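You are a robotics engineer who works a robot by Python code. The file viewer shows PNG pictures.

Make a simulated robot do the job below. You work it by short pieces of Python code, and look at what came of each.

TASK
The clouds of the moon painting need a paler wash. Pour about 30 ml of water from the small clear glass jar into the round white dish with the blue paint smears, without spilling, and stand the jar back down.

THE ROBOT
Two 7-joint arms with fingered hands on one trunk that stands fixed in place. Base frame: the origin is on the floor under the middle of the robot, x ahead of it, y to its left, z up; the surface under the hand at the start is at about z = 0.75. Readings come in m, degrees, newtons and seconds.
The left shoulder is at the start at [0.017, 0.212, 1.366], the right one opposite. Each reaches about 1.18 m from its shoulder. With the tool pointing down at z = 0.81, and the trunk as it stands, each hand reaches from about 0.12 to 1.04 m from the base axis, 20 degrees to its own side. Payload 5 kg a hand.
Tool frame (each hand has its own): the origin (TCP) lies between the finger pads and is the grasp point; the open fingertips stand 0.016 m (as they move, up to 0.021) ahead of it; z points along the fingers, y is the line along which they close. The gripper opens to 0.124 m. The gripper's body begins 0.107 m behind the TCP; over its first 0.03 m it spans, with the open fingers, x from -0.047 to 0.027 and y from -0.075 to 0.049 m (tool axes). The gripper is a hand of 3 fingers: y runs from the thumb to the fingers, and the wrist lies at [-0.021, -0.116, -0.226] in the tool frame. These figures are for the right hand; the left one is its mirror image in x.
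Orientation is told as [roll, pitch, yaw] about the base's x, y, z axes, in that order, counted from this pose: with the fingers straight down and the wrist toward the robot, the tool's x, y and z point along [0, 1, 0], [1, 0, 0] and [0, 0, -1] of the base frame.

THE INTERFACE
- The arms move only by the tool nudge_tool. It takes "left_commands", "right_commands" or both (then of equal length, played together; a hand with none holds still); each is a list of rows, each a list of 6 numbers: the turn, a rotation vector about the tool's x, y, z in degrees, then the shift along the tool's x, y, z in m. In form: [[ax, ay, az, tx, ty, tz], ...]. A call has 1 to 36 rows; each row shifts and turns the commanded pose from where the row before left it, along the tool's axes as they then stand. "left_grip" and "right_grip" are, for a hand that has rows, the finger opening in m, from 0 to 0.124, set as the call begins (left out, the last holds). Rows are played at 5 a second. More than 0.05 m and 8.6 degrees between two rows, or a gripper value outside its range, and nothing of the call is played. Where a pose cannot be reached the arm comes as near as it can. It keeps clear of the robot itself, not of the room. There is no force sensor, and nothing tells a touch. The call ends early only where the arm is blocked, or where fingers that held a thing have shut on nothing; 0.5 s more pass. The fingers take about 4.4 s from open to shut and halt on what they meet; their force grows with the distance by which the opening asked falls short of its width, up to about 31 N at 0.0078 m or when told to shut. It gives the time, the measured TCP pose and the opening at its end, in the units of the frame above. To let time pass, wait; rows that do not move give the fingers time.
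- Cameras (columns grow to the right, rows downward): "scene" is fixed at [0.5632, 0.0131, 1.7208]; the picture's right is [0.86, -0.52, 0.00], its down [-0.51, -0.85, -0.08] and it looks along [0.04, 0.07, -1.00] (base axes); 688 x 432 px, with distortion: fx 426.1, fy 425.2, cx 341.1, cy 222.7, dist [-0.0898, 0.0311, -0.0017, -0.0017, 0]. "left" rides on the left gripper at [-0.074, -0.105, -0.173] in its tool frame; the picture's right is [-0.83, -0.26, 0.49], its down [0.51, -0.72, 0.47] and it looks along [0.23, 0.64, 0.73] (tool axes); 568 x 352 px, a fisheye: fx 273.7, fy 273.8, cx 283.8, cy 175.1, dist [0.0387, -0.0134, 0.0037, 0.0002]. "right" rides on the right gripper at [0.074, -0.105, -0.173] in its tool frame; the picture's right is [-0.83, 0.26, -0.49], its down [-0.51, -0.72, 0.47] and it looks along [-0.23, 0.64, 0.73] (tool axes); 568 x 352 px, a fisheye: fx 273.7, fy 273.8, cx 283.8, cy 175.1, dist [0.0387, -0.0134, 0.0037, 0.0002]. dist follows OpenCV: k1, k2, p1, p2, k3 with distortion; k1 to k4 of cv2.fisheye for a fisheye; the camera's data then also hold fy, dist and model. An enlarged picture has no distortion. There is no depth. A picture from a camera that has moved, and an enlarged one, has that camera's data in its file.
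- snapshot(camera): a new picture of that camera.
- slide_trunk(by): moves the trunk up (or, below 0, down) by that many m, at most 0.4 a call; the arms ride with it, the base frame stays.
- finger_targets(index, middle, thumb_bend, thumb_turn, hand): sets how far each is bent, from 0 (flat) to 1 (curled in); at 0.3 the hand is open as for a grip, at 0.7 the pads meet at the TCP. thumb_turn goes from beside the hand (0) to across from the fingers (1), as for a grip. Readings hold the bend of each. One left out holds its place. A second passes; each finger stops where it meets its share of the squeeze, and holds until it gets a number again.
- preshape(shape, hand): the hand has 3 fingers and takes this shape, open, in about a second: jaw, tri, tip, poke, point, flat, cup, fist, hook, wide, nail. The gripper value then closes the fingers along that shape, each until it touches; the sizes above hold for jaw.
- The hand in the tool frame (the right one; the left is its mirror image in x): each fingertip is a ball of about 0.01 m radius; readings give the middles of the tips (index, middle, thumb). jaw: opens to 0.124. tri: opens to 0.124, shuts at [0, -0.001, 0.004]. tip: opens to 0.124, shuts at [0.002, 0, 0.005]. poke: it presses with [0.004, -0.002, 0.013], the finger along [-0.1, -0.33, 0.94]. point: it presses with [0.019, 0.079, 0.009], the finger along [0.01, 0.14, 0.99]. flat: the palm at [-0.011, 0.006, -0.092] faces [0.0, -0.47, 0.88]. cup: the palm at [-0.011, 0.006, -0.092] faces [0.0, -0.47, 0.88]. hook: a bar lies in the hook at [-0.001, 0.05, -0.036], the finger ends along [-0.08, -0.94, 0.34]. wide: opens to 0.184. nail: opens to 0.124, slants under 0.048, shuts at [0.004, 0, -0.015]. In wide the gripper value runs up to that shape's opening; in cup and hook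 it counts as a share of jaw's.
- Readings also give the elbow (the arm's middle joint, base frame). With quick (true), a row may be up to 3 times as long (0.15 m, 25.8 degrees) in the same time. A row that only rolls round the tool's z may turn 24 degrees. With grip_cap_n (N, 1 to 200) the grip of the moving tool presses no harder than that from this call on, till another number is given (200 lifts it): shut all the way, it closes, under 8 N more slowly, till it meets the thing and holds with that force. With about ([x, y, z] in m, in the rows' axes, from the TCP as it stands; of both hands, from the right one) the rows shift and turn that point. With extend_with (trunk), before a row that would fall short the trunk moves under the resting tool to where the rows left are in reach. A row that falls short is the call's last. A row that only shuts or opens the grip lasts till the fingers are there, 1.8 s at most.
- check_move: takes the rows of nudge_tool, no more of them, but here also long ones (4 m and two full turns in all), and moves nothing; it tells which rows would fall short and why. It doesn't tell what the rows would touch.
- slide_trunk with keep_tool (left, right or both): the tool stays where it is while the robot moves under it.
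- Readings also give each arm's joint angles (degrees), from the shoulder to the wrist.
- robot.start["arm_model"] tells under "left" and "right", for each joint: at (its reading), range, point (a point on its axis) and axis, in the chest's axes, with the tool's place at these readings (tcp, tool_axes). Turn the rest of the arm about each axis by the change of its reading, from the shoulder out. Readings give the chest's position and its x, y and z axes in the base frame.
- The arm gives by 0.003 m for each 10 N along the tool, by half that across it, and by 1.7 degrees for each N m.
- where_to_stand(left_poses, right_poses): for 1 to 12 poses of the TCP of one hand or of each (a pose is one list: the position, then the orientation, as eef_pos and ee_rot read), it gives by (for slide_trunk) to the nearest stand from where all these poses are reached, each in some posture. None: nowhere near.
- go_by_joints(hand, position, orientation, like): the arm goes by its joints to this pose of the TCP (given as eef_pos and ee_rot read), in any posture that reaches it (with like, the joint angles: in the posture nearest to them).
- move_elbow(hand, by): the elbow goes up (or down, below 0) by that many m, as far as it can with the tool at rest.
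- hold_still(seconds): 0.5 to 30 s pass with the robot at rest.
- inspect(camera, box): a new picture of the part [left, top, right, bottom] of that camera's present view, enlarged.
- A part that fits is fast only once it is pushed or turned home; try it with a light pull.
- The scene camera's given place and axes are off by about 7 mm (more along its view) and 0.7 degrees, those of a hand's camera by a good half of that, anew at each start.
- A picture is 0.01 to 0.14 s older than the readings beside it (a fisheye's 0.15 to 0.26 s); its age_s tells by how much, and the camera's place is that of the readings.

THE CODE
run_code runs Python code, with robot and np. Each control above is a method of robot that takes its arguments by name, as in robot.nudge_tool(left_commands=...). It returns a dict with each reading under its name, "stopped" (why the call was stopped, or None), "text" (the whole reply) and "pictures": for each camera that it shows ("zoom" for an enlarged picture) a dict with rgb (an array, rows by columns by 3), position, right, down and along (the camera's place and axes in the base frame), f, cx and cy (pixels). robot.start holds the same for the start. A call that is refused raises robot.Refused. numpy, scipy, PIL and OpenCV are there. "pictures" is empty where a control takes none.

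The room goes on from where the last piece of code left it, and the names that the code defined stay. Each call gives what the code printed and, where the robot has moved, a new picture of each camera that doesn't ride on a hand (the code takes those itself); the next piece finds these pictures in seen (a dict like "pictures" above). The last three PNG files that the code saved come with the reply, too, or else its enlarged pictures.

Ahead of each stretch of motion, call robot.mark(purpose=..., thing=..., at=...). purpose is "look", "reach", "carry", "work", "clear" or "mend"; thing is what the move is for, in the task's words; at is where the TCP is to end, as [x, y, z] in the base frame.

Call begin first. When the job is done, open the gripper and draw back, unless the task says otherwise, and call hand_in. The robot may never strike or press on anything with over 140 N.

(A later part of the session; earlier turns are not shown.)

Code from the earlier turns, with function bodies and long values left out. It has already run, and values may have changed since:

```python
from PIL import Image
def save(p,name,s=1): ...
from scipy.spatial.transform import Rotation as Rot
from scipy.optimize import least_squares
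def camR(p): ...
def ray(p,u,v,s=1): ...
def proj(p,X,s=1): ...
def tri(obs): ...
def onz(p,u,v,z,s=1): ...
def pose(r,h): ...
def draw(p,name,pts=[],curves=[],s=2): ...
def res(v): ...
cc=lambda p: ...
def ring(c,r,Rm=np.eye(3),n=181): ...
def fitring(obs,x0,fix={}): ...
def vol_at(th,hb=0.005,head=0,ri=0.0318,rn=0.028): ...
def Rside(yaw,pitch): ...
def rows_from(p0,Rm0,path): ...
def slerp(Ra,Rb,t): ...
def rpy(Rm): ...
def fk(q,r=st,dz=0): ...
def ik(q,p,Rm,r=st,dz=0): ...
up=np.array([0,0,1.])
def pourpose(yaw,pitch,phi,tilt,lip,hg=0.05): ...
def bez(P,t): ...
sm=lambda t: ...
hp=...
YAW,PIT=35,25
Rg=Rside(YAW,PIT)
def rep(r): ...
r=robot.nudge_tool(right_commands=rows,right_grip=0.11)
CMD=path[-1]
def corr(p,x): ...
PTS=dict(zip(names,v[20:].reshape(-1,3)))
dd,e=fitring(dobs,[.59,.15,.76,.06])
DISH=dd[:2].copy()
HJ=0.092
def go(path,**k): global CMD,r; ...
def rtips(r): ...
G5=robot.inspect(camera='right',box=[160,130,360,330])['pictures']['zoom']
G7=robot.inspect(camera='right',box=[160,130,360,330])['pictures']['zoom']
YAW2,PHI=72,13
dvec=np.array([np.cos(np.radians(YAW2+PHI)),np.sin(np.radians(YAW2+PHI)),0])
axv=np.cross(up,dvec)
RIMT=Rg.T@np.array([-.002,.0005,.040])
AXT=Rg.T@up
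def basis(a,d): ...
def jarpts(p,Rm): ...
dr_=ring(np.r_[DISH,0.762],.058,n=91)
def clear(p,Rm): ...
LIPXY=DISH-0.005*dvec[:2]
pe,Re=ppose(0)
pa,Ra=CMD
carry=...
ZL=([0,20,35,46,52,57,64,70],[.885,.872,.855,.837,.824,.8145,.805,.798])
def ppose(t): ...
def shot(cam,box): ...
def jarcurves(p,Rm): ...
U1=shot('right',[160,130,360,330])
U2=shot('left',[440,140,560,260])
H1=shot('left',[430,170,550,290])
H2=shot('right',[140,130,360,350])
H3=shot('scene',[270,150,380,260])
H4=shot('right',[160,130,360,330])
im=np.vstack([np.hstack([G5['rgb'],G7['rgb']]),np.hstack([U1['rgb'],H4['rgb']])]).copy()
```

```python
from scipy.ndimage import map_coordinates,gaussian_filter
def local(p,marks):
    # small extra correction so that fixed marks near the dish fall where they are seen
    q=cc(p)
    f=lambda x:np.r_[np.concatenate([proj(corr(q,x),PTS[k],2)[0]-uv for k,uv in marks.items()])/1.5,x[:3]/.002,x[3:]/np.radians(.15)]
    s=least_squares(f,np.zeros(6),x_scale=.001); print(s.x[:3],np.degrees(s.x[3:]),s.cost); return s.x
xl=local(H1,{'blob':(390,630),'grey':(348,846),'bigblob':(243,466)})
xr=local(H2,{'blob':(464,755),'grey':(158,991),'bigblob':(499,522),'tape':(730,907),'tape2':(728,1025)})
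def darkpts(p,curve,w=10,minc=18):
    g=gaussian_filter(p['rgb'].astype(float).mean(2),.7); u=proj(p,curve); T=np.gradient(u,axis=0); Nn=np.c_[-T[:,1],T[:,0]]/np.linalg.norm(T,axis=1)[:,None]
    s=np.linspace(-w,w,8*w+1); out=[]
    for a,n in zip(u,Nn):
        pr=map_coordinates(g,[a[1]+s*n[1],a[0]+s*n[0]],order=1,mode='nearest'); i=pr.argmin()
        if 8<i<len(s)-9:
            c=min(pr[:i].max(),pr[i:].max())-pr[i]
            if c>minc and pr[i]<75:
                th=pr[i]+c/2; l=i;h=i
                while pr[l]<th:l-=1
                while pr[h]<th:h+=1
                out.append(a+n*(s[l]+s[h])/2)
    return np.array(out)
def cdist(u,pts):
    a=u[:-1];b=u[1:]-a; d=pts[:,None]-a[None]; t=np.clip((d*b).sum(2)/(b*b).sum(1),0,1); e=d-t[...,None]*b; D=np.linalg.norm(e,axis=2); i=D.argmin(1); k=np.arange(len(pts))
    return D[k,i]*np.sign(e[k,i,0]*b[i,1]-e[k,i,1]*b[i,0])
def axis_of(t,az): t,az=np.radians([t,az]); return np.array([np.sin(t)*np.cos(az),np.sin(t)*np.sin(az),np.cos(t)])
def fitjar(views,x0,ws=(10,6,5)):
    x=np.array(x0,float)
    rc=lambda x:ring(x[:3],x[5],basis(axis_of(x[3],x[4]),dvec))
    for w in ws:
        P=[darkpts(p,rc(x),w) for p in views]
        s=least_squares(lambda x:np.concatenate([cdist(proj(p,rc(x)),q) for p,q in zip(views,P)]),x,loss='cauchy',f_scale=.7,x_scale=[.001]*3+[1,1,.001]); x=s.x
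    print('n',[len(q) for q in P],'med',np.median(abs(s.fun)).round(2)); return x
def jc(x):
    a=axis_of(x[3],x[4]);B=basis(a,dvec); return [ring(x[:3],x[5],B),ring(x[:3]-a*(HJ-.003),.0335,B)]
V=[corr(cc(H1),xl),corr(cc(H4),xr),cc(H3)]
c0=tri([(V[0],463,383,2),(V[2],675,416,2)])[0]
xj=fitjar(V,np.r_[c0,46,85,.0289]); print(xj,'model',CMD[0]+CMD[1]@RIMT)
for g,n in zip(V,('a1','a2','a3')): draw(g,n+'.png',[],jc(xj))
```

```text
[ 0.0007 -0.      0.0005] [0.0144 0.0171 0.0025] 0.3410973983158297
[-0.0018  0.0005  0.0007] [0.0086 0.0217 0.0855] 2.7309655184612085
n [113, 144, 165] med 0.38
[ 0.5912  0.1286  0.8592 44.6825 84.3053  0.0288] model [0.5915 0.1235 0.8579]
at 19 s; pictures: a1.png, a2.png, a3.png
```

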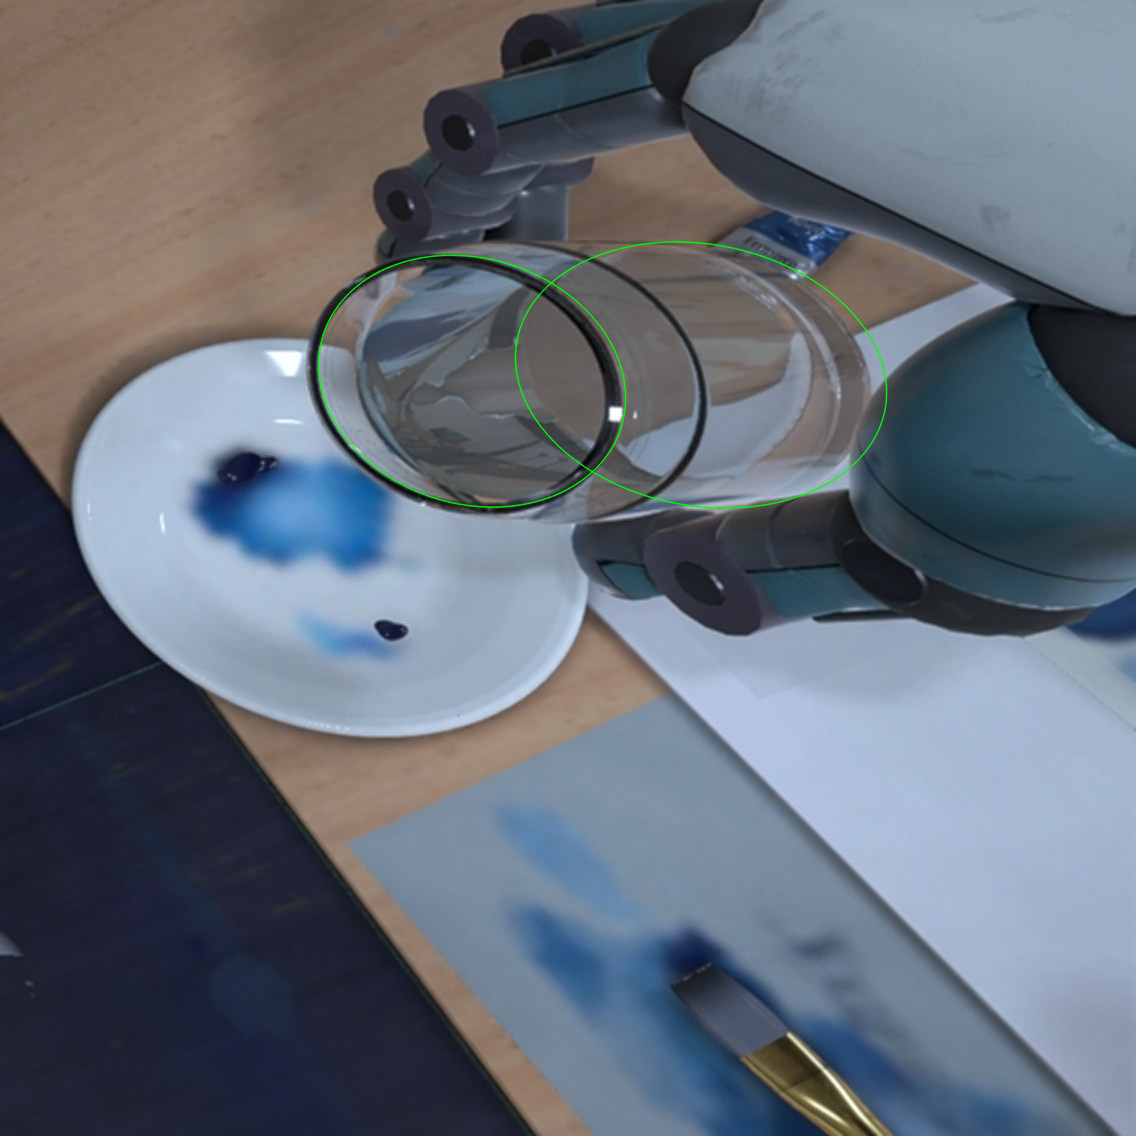

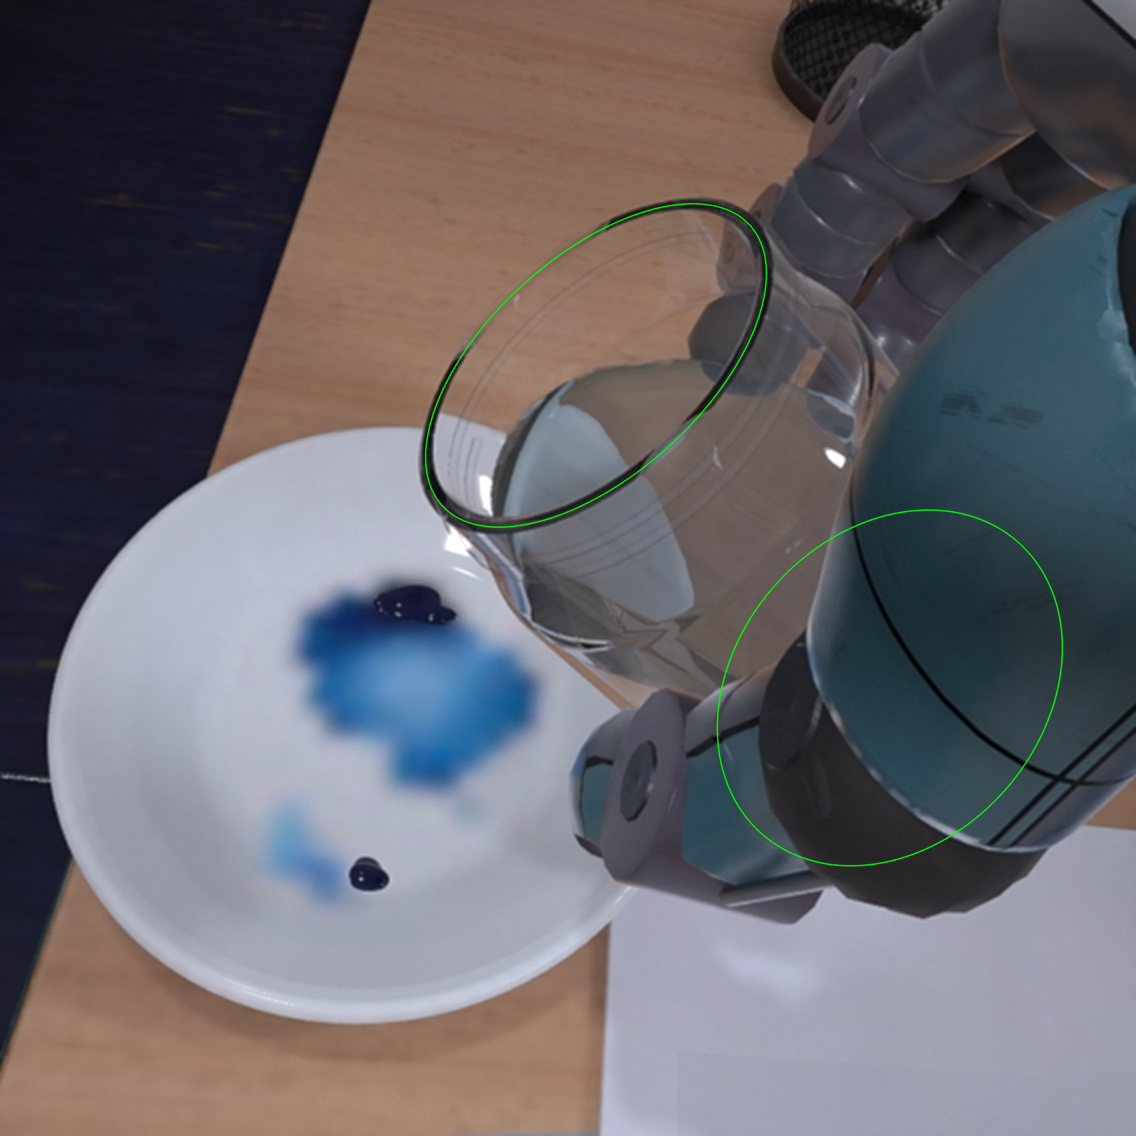

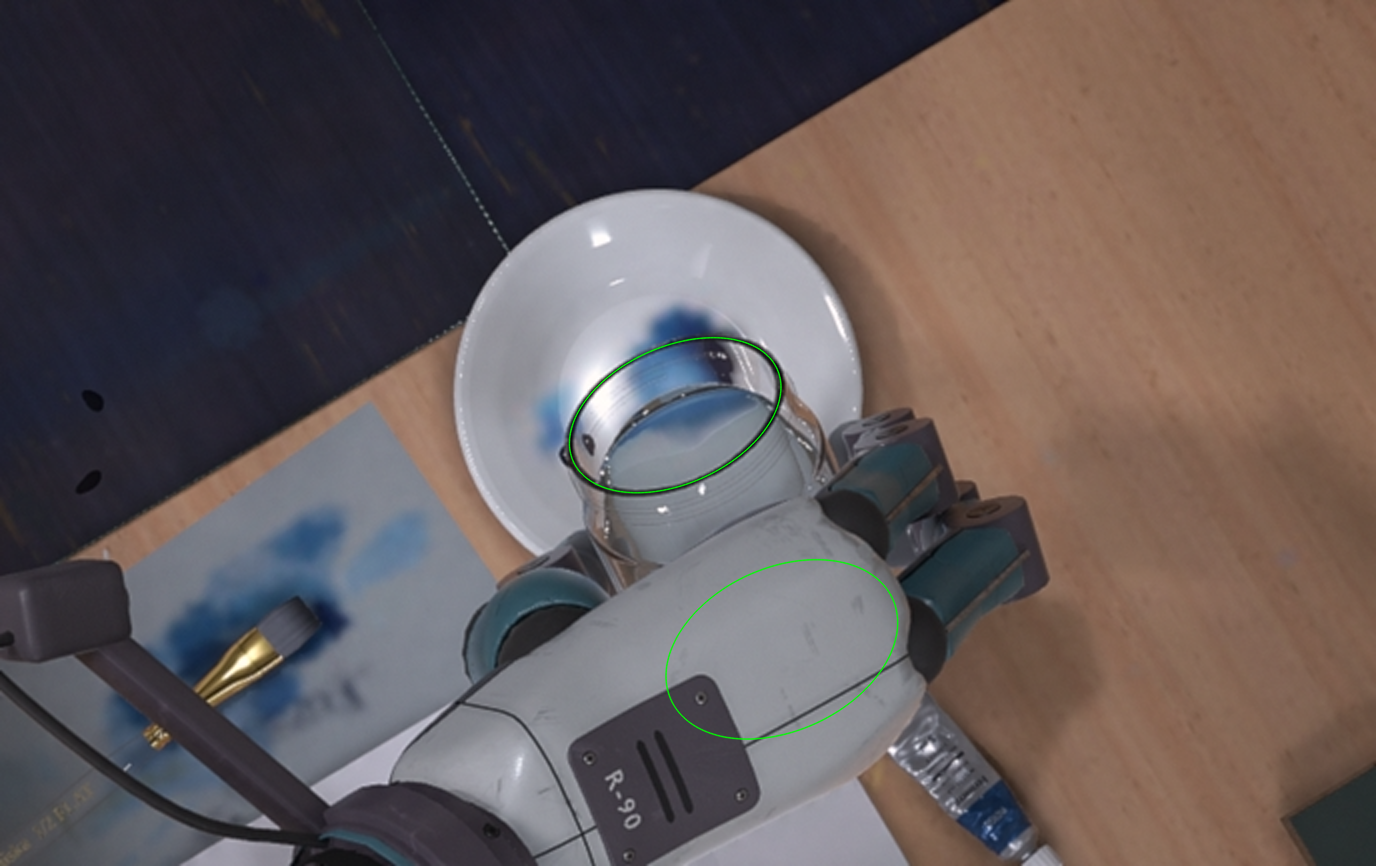

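```python
OFF=1.6
RIMT=CMD[1].T@(xj[:3]-CMD[0]); AXT=CMD[1].T@axis_of(46-OFF,84.5)
LIPXY=DISH-0.004*dvec[:2]
ZL=([0,20,35,44.4,52,57,64,70],[.885,.872,.855,.839,.825,.8155,.806,.799])
def ppose(T):
    Rm=Rot.from_rotvec(axv*np.radians(T+OFF)).as_matrix()@Rside(YAW2,PIT)
    a=Rm@AXT; lipo=Rm@RIMT+.029*basis(a,dvec)[:,0]
    back=np.interp(T,[0,20,35,44.4,52,56],[.018,.007,0,-.0035,-.001,0])
    return np.r_[LIPXY-back*dvec[:2],np.interp(T,*ZL)]-lipo,Rm
for t in(0,20,35,44.4,48,52,57,60,64,68): print(t,ppose(t)[0],np.round(clear(*ppose(t)),3))
TT=44.4
def tilt(T,n,ease=True):
    global TT
    T0=TT; go([ppose(T0+(T-T0)*(sm(t) if ease else t)) for t in np.linspace(0,1,n+1)[1:]]); TT=T
LOG=[]
def look(show=True):
    g=[shot('left',[432,185,532,285]),shot('right',[175,160,345,330]),shot('scene',[285,165,360,240])]
    LOG.append((TT,g))
    if show:
        for p,n in zip(g,('a1','a2','a3')): save(p,n+'.png',2)
    return g
assert min(min(clear(*ppose(t))) for t in range(45,68))>.007
tilt(56,10); g=look()
```

```text
0 [0.5917 0.0956 0.8405] [0.031 0.046 0.061 0.076]
20 [0.5916 0.0933 0.8411] [0.026 0.038 0.056 0.071]
35 [0.5917 0.0938 0.8368] [0.016 0.031 0.048 0.064]
44.4 [0.5918 0.095  0.8295] [0.009 0.024 0.039 0.055]
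48 [0.5917 0.0934 0.8262] [0.01  0.021 0.035 0.051]
52 [0.5916 0.0918 0.8227] [0.011 0.018 0.031 0.047]
57 [0.5915 0.0908 0.8179] [0.011 0.015 0.026 0.041]
60 [0.5916 0.091  0.8167] [0.011 0.015 0.025 0.04 ]
64 [0.5917 0.0915 0.8151] [0.011 0.015 0.023 0.038]
68 [0.5918 0.0922 0.8141] [0.012 0.016 0.022 0.037]
{'stopped': None, 'time': 21.8, 'left_eef_pos': [0.6174, 0.3403, 1.0454], 'left_ee_rot': [-0.1, 0.1, 0.1], 'right_eef_pos': [0.5918, 0.0899, 0.819], 'right_ee_rot': [7.9, -10.8, -12.0], 'right_finger_gap': 0.0552, 'right_shape': 'jaw', 'right_bend': [0.55, 0.54, 0.52, 1.0], 'right_fingertips': [[0.0078, 0.0328, 0.0056], [-0.0159, 0.0348, 0.0036], [0.0002, -0.0452, 0.0021]], 'right_joint angles': [42.0, 19.6, -69.5, 106.0, -10.0, -84.6, 84.7], 'right_elbow': [0.2735, -0.3386, 0.9797], "right joints allow a turn about the tool's z of": [90.0, -110.0], 'chest position': [-0.0029, -0.0001, 1.3697]}
cmd [0.5915 0.0907 0.8189] [  8.0767 -10.9488 -12.052 ]
at 22 s; pictures: scene, a1.png, a2.png, a3.png
```

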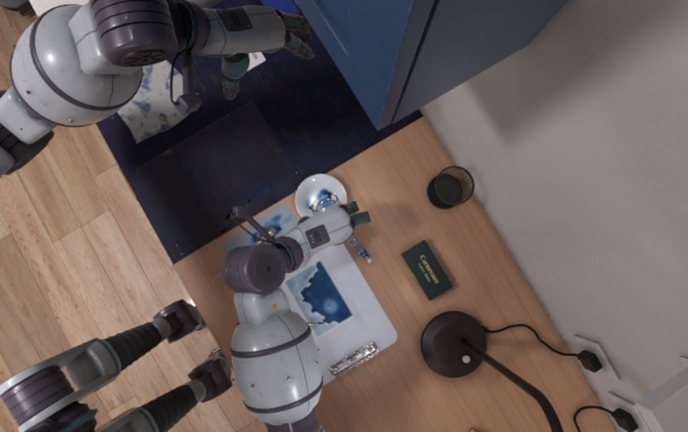

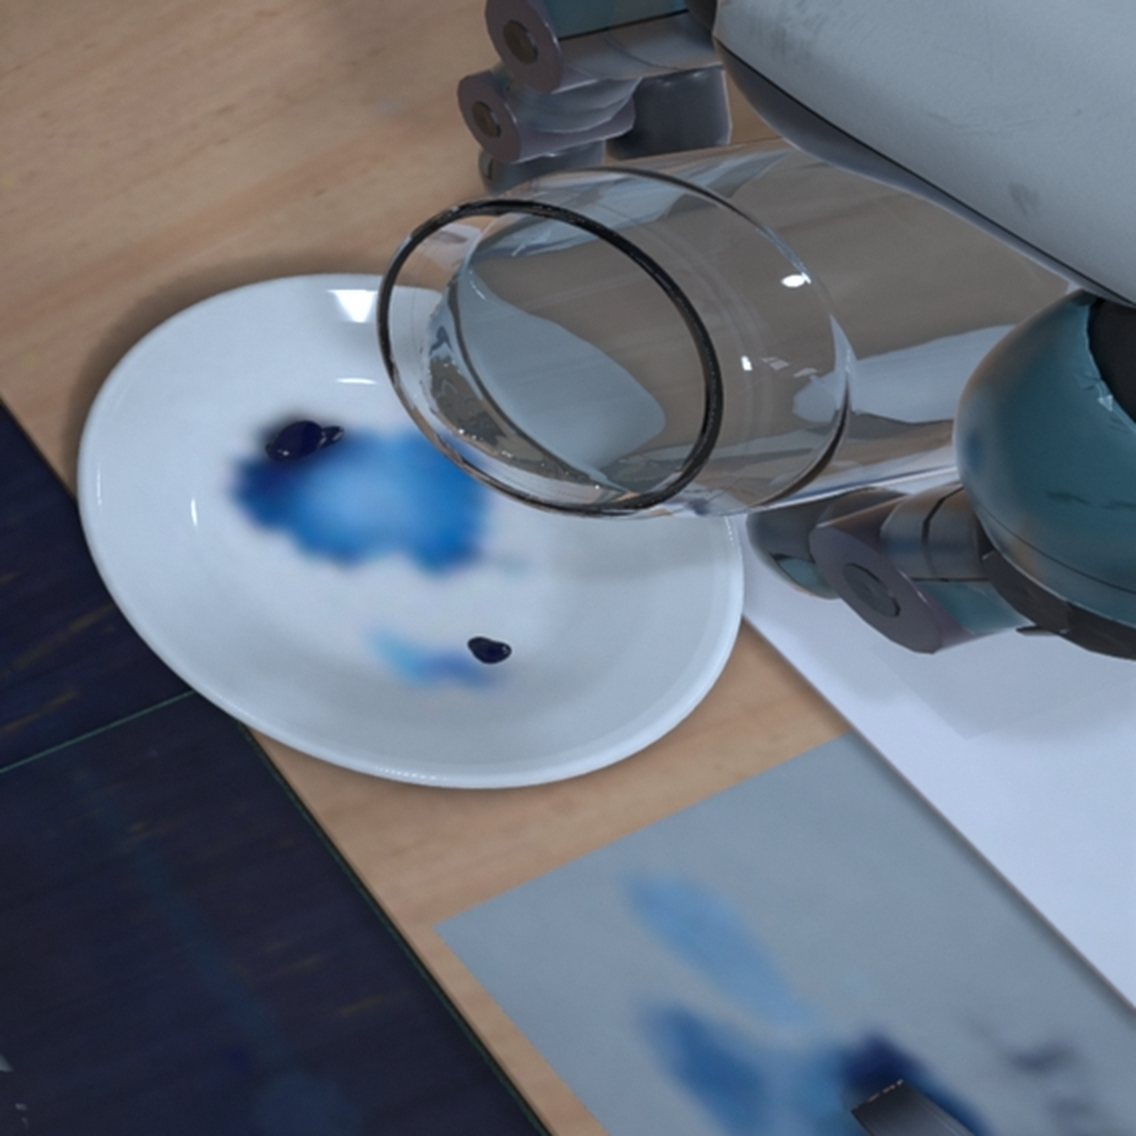

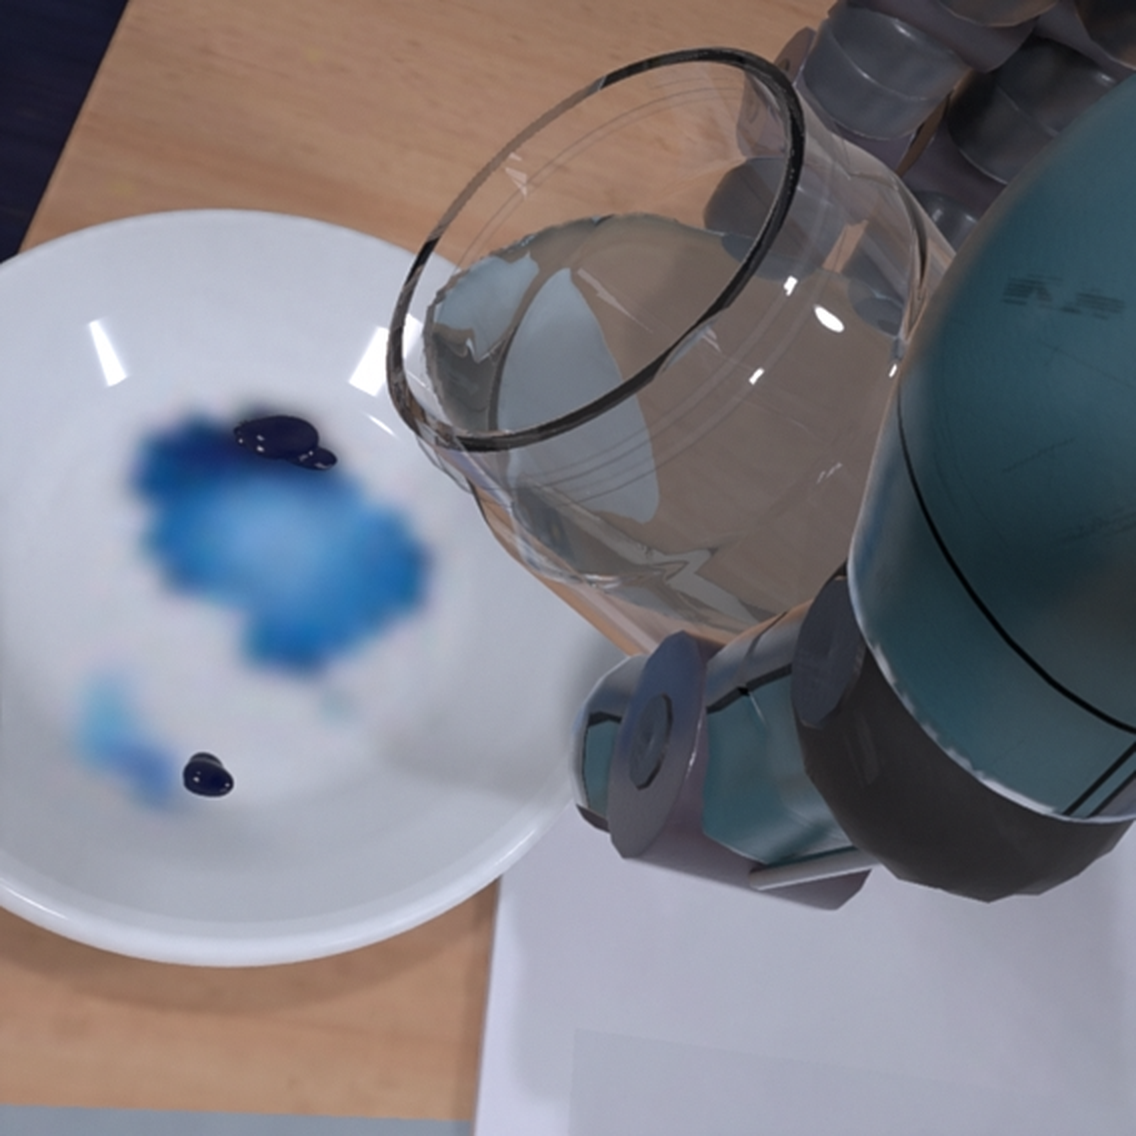

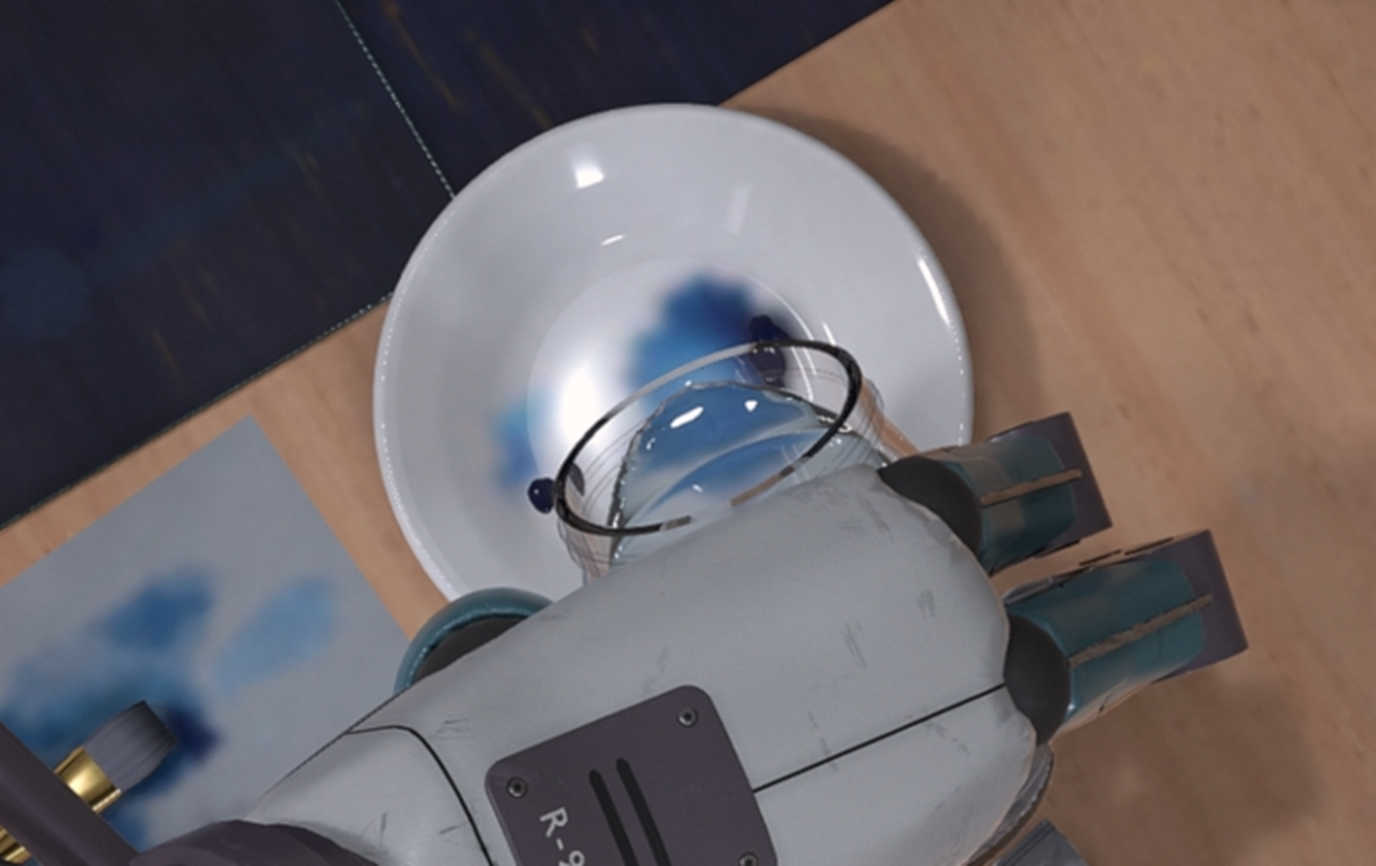

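```python
tilt(58.7,6); g=look()
```

```text
{'stopped': None, 'time': 24.0, 'left_eef_pos': [0.6174, 0.3403, 1.0454], 'left_ee_rot': [-0.1, 0.1, 0.1], 'right_eef_pos': [0.5903, 0.0903, 0.8169], 'right_ee_rot': [5.3, -11.3, -11.6], 'right_finger_gap': 0.0552, 'right_shape': 'jaw', 'right_bend': [0.55, 0.54, 0.52, 1.0], 'right_fingertips': [[0.0078, 0.0328, 0.0056], [-0.0159, 0.0348, 0.0036], [0.0002, -0.0452, 0.0021]], 'right_joint angles': [42.5, 18.6, -70.2, 105.1, -10.5, -86.6, 83.3], 'right_elbow': [0.2732, -0.3343, 0.982], "right joints allow a turn about the tool's z of": [90.0, -100.0], 'chest position': [-0.0028, -0.0001, 1.3697]}
cmd [0.5916 0.0909 0.8172] [  5.3444 -11.2681 -11.5255]
at 24 s; pictures: scene, a1.png, a2.png, a3.png
```

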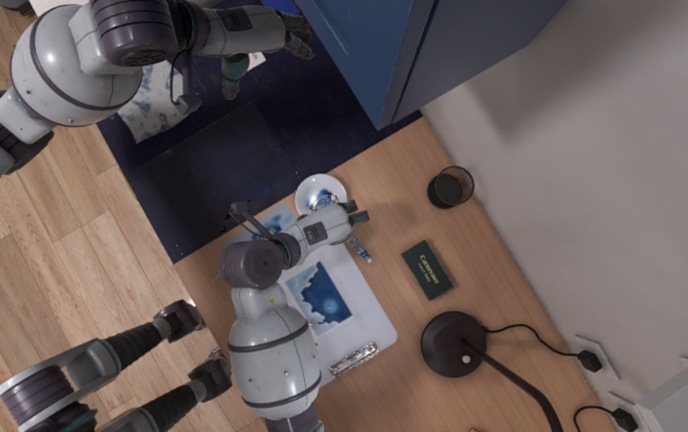

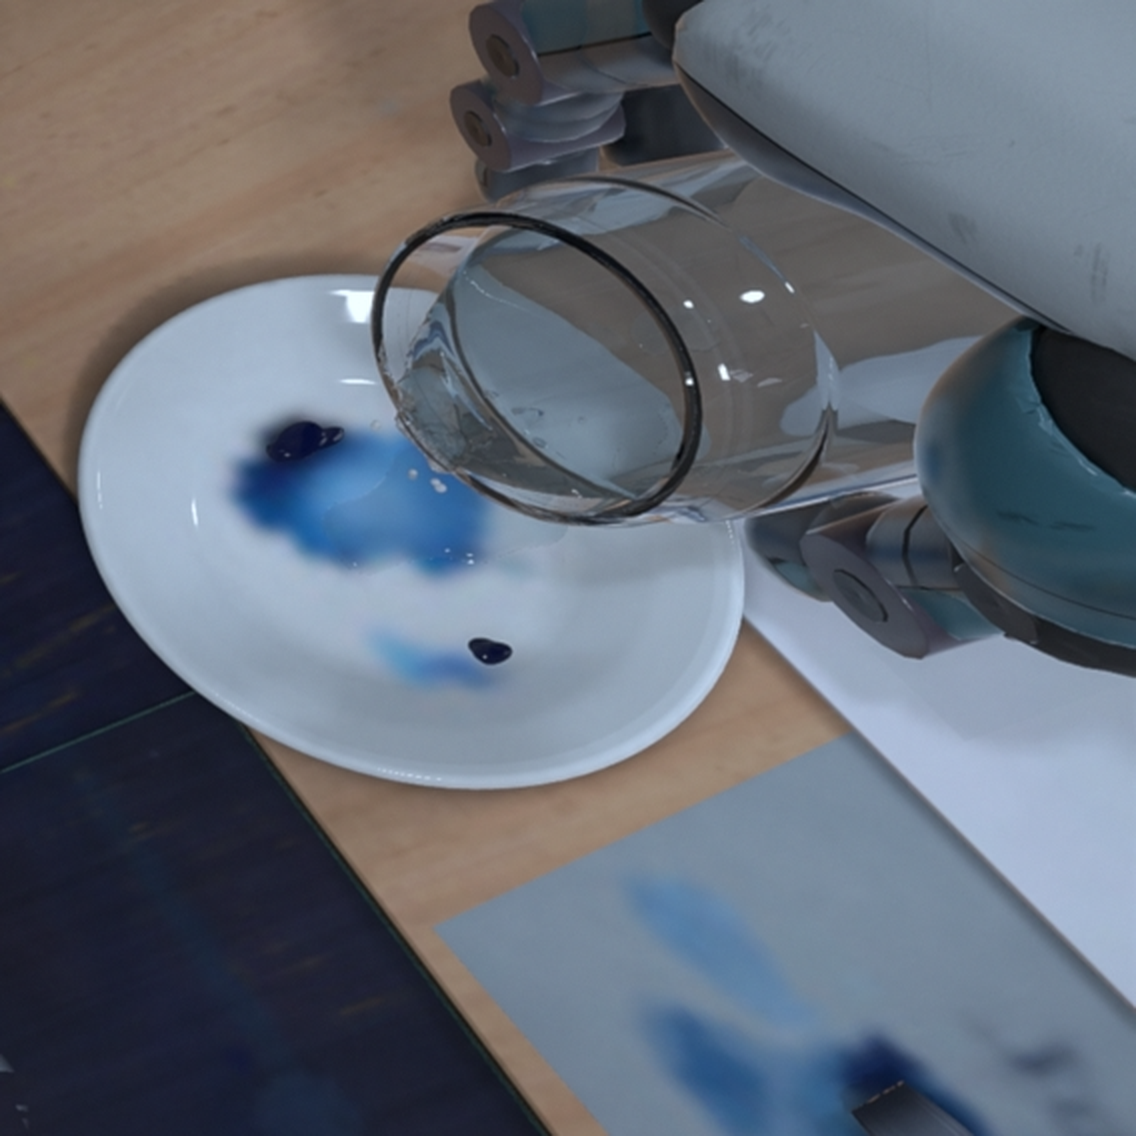

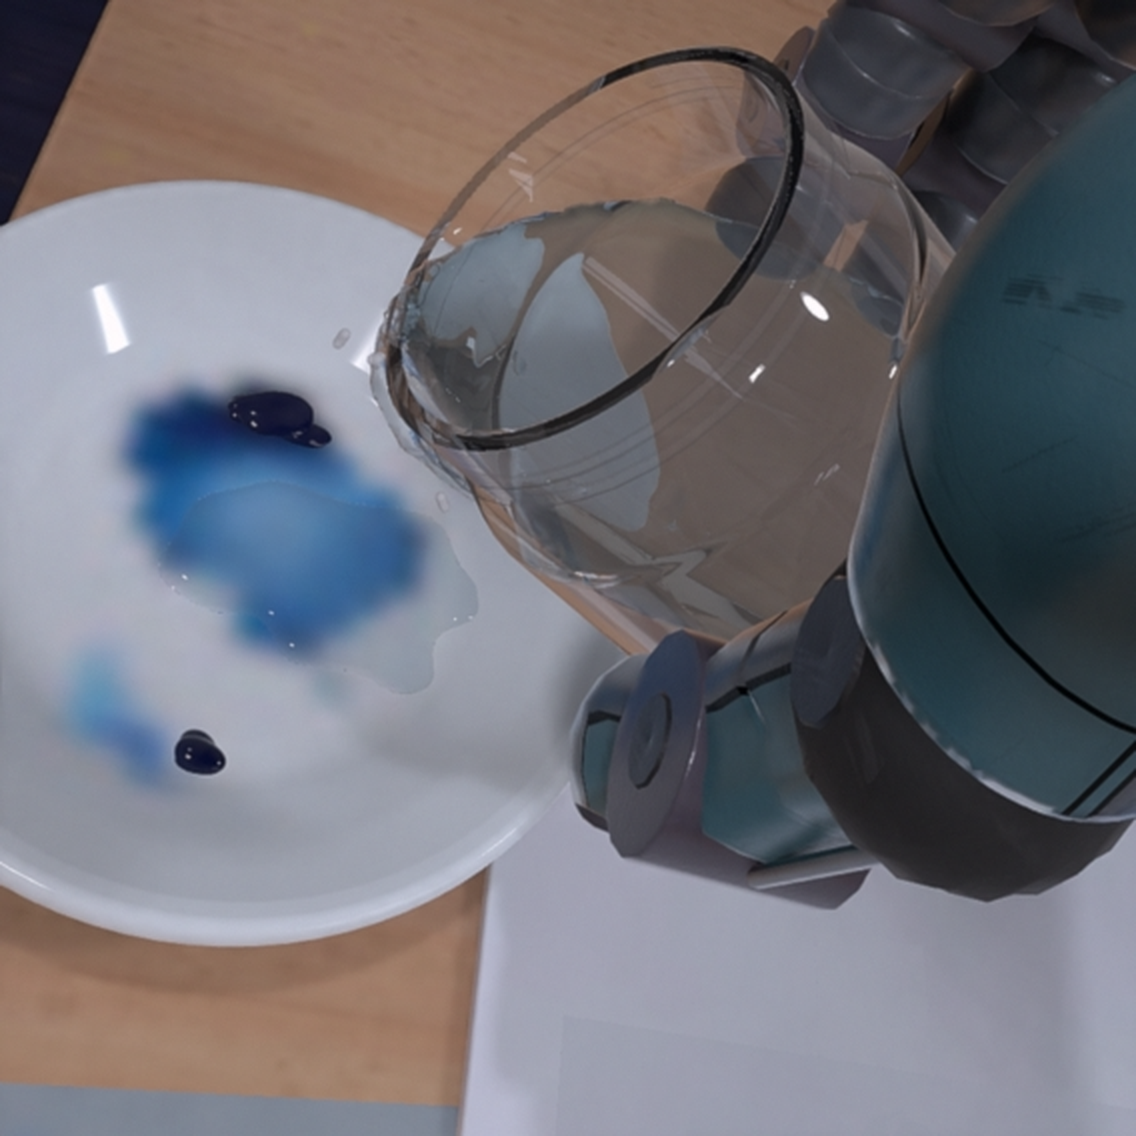

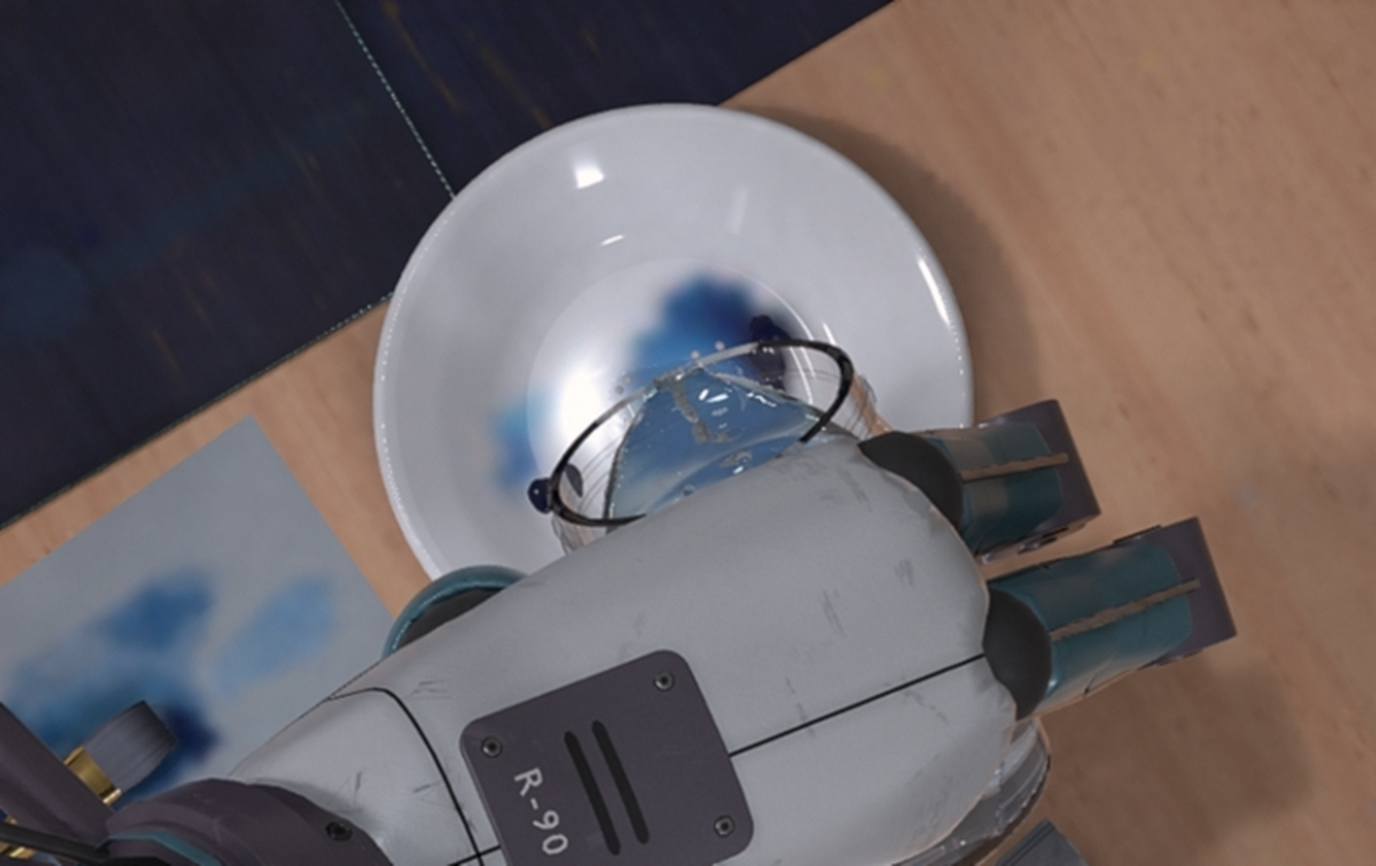

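```python
q=cc(g[1])
for uv in((165,560),(475,605),(415,690),(280,482),(300,655)): print(uv,onz(q,*uv,.749,2)[:2]-DISH)
K1=shot('right',[215,195,305,285]);K2=shot('left',[465,205,525,265]);K3=shot('right',[200,180,440,352])
for p,n in zip((K1,K2,K3),('a1','a2','a3')): save(p,n+'.png',2)
```

```text
(165, 560) [-0.006   0.0064]
(475, 605) [-0.0012 -0.0408]
(415, 690) [-0.0167 -0.0333]
(280, 482) [ 0.0111 -0.007 ]
(300, 655) [-0.0154 -0.0156]
at 28 s; pictures: a1.png, a2.png, a3.png
```

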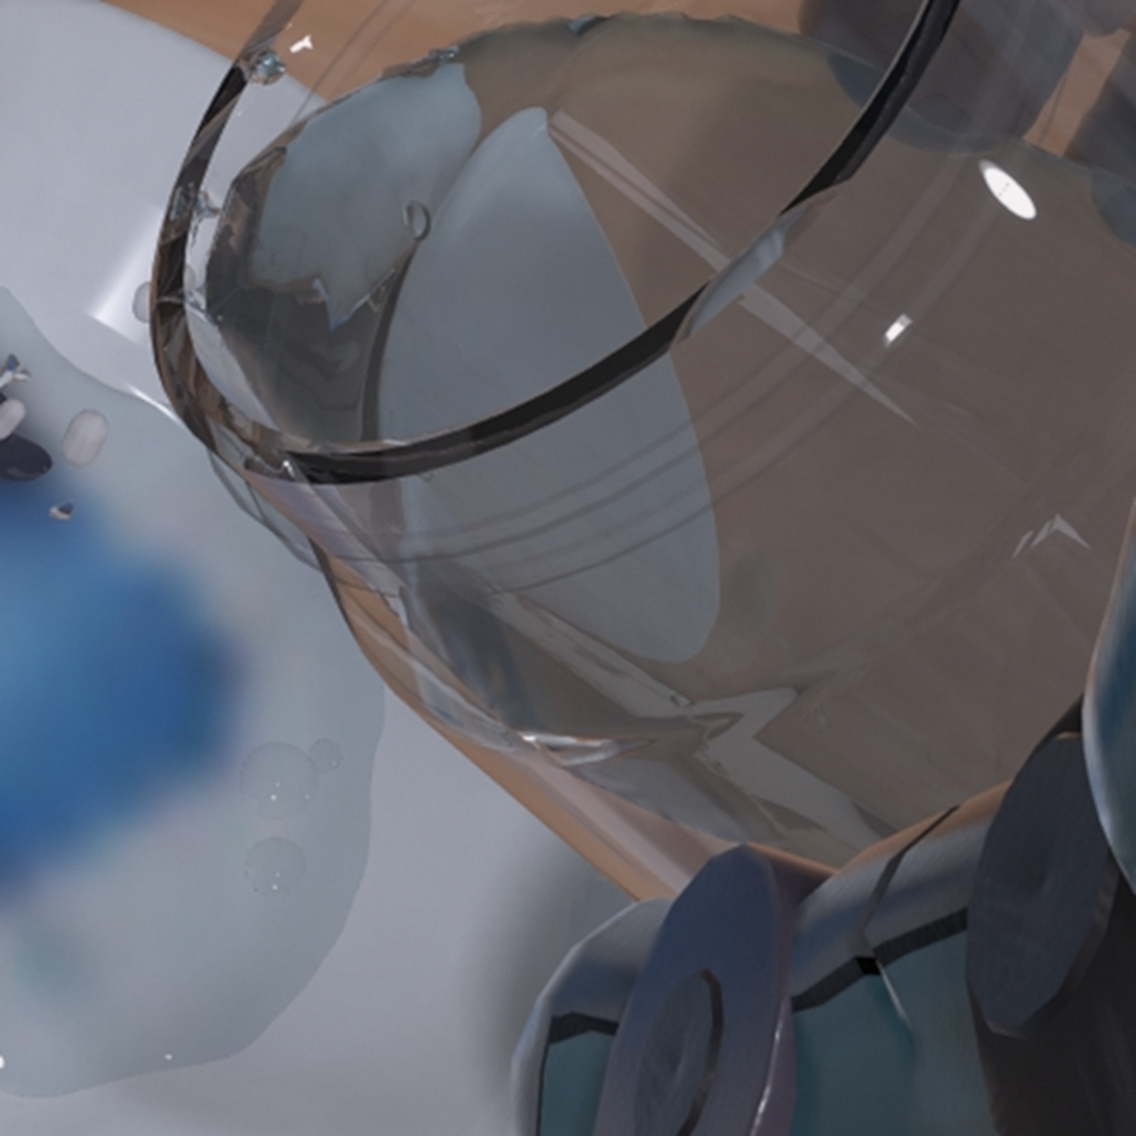

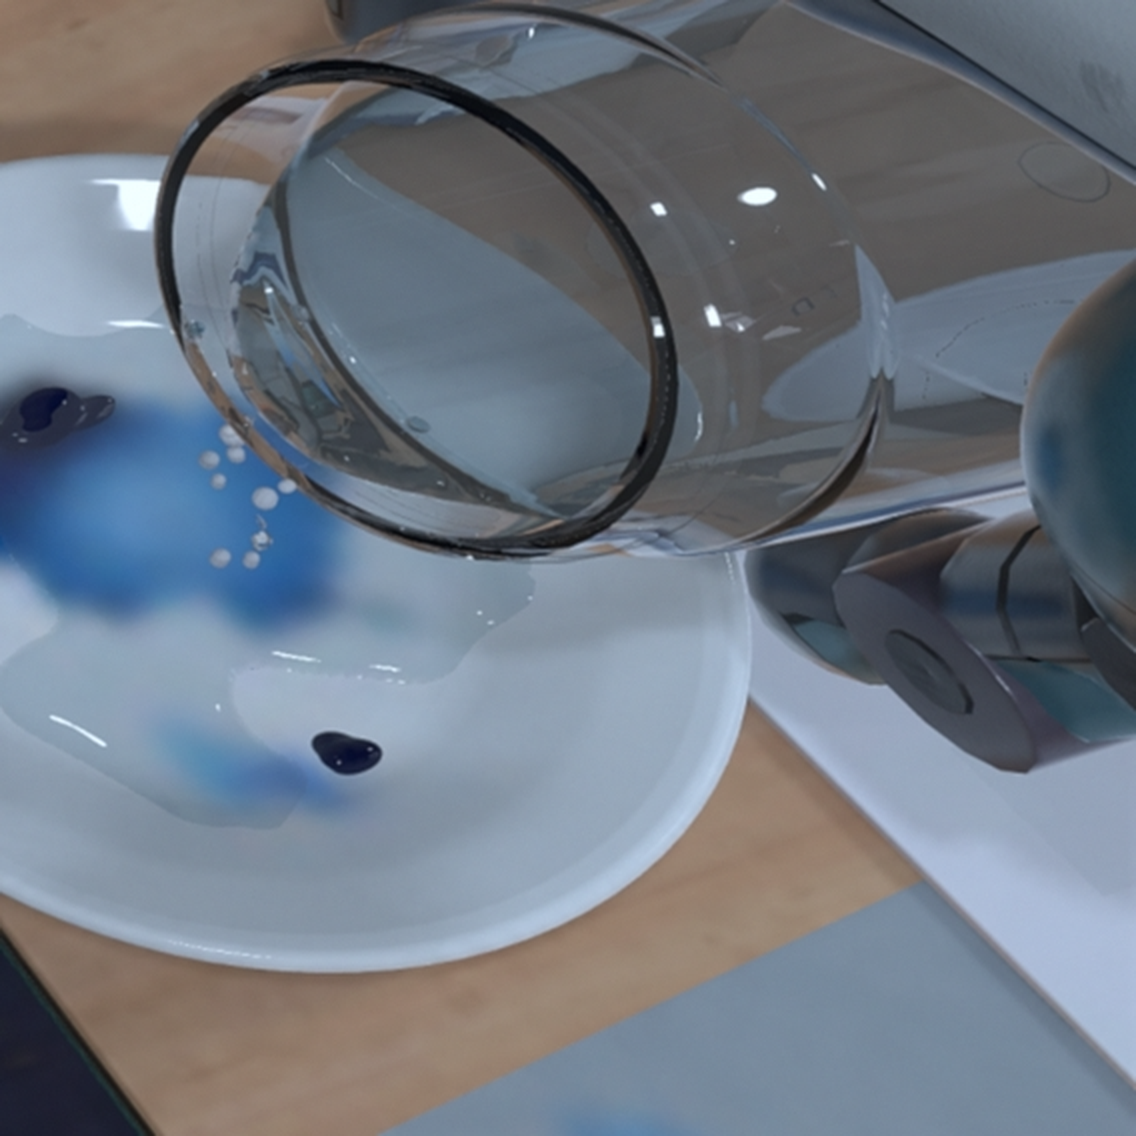

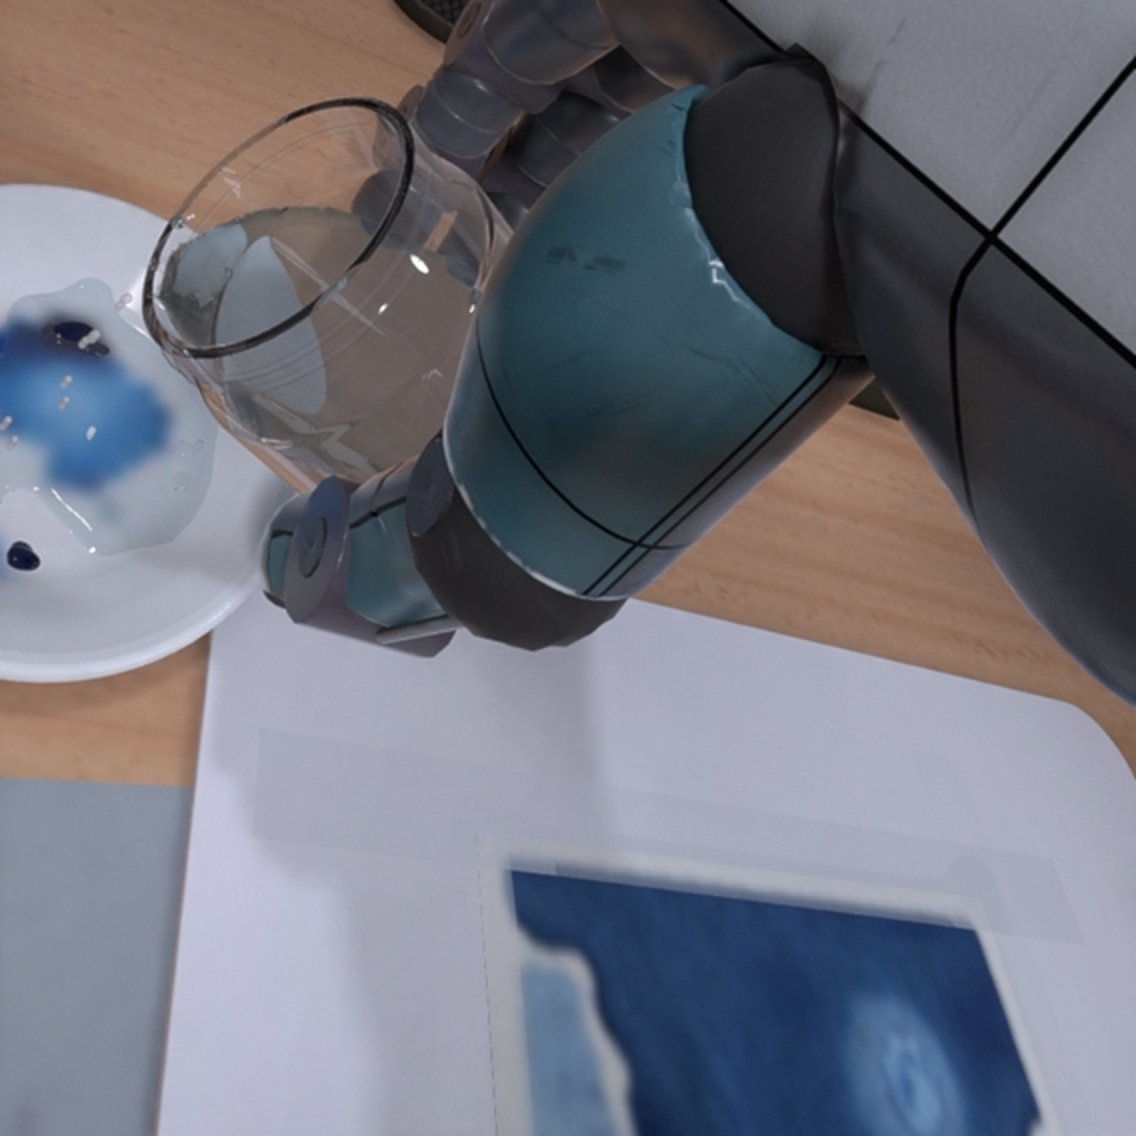

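```python
q=corr(cc(K2),xl)
p_,R_=CMD; c=p_+R_@RIMT; a=R_@AXT; B=basis(a,dvec)
low=np.array([c-a*h+B[:,0]*np.interp(h,[0,.012,.02,1],[.0305,.0305,.0335,.0335]) for h in np.linspace(0,.09,10)])
print(low[[0,2,-1]])
for uv in((1063,172),(1020,160),(1108,185),(940,355),(1070,302),(925,390),(1025,385),(695,420),(800,305)): print(uv,onz(q,*uv,.745,2))
K4=shot('left',[500,195,545,240]);K5=shot('left',[432,185,532,285]);K6=shot('right',[130,180,300,350])
draw(corr(cc(K4),xl),'a1.png',list(low)+[np.r_[low[-1][:2],.745]],[ring(dd[:3],dd[3])]);save(K5,'a2.png',2);save(K6,'a3.png',2)
```

```text
[[0.5935 0.1462 0.8119]
 [0.592  0.1308 0.799 ]
 [0.5863 0.0712 0.7626]]
(1063, 172) [0.5938 0.0269 0.745 ]
(1020, 160) [0.5972 0.0292 0.745 ]
(1108, 185) [0.5902 0.0246 0.745 ]
(940, 355) [0.5795 0.0554 0.745 ]
(1070, 302) [0.5794 0.0395 0.745 ]
(925, 390) [0.5764 0.0601 0.745 ]
(1025, 385) [0.5726 0.0513 0.745 ]
(695, 420) [0.5837 0.0831 0.745 ]
(800, 305) [0.5916 0.0625 0.745 ]
at 28 s; pictures: a1.png, a2.png, a3.png
```

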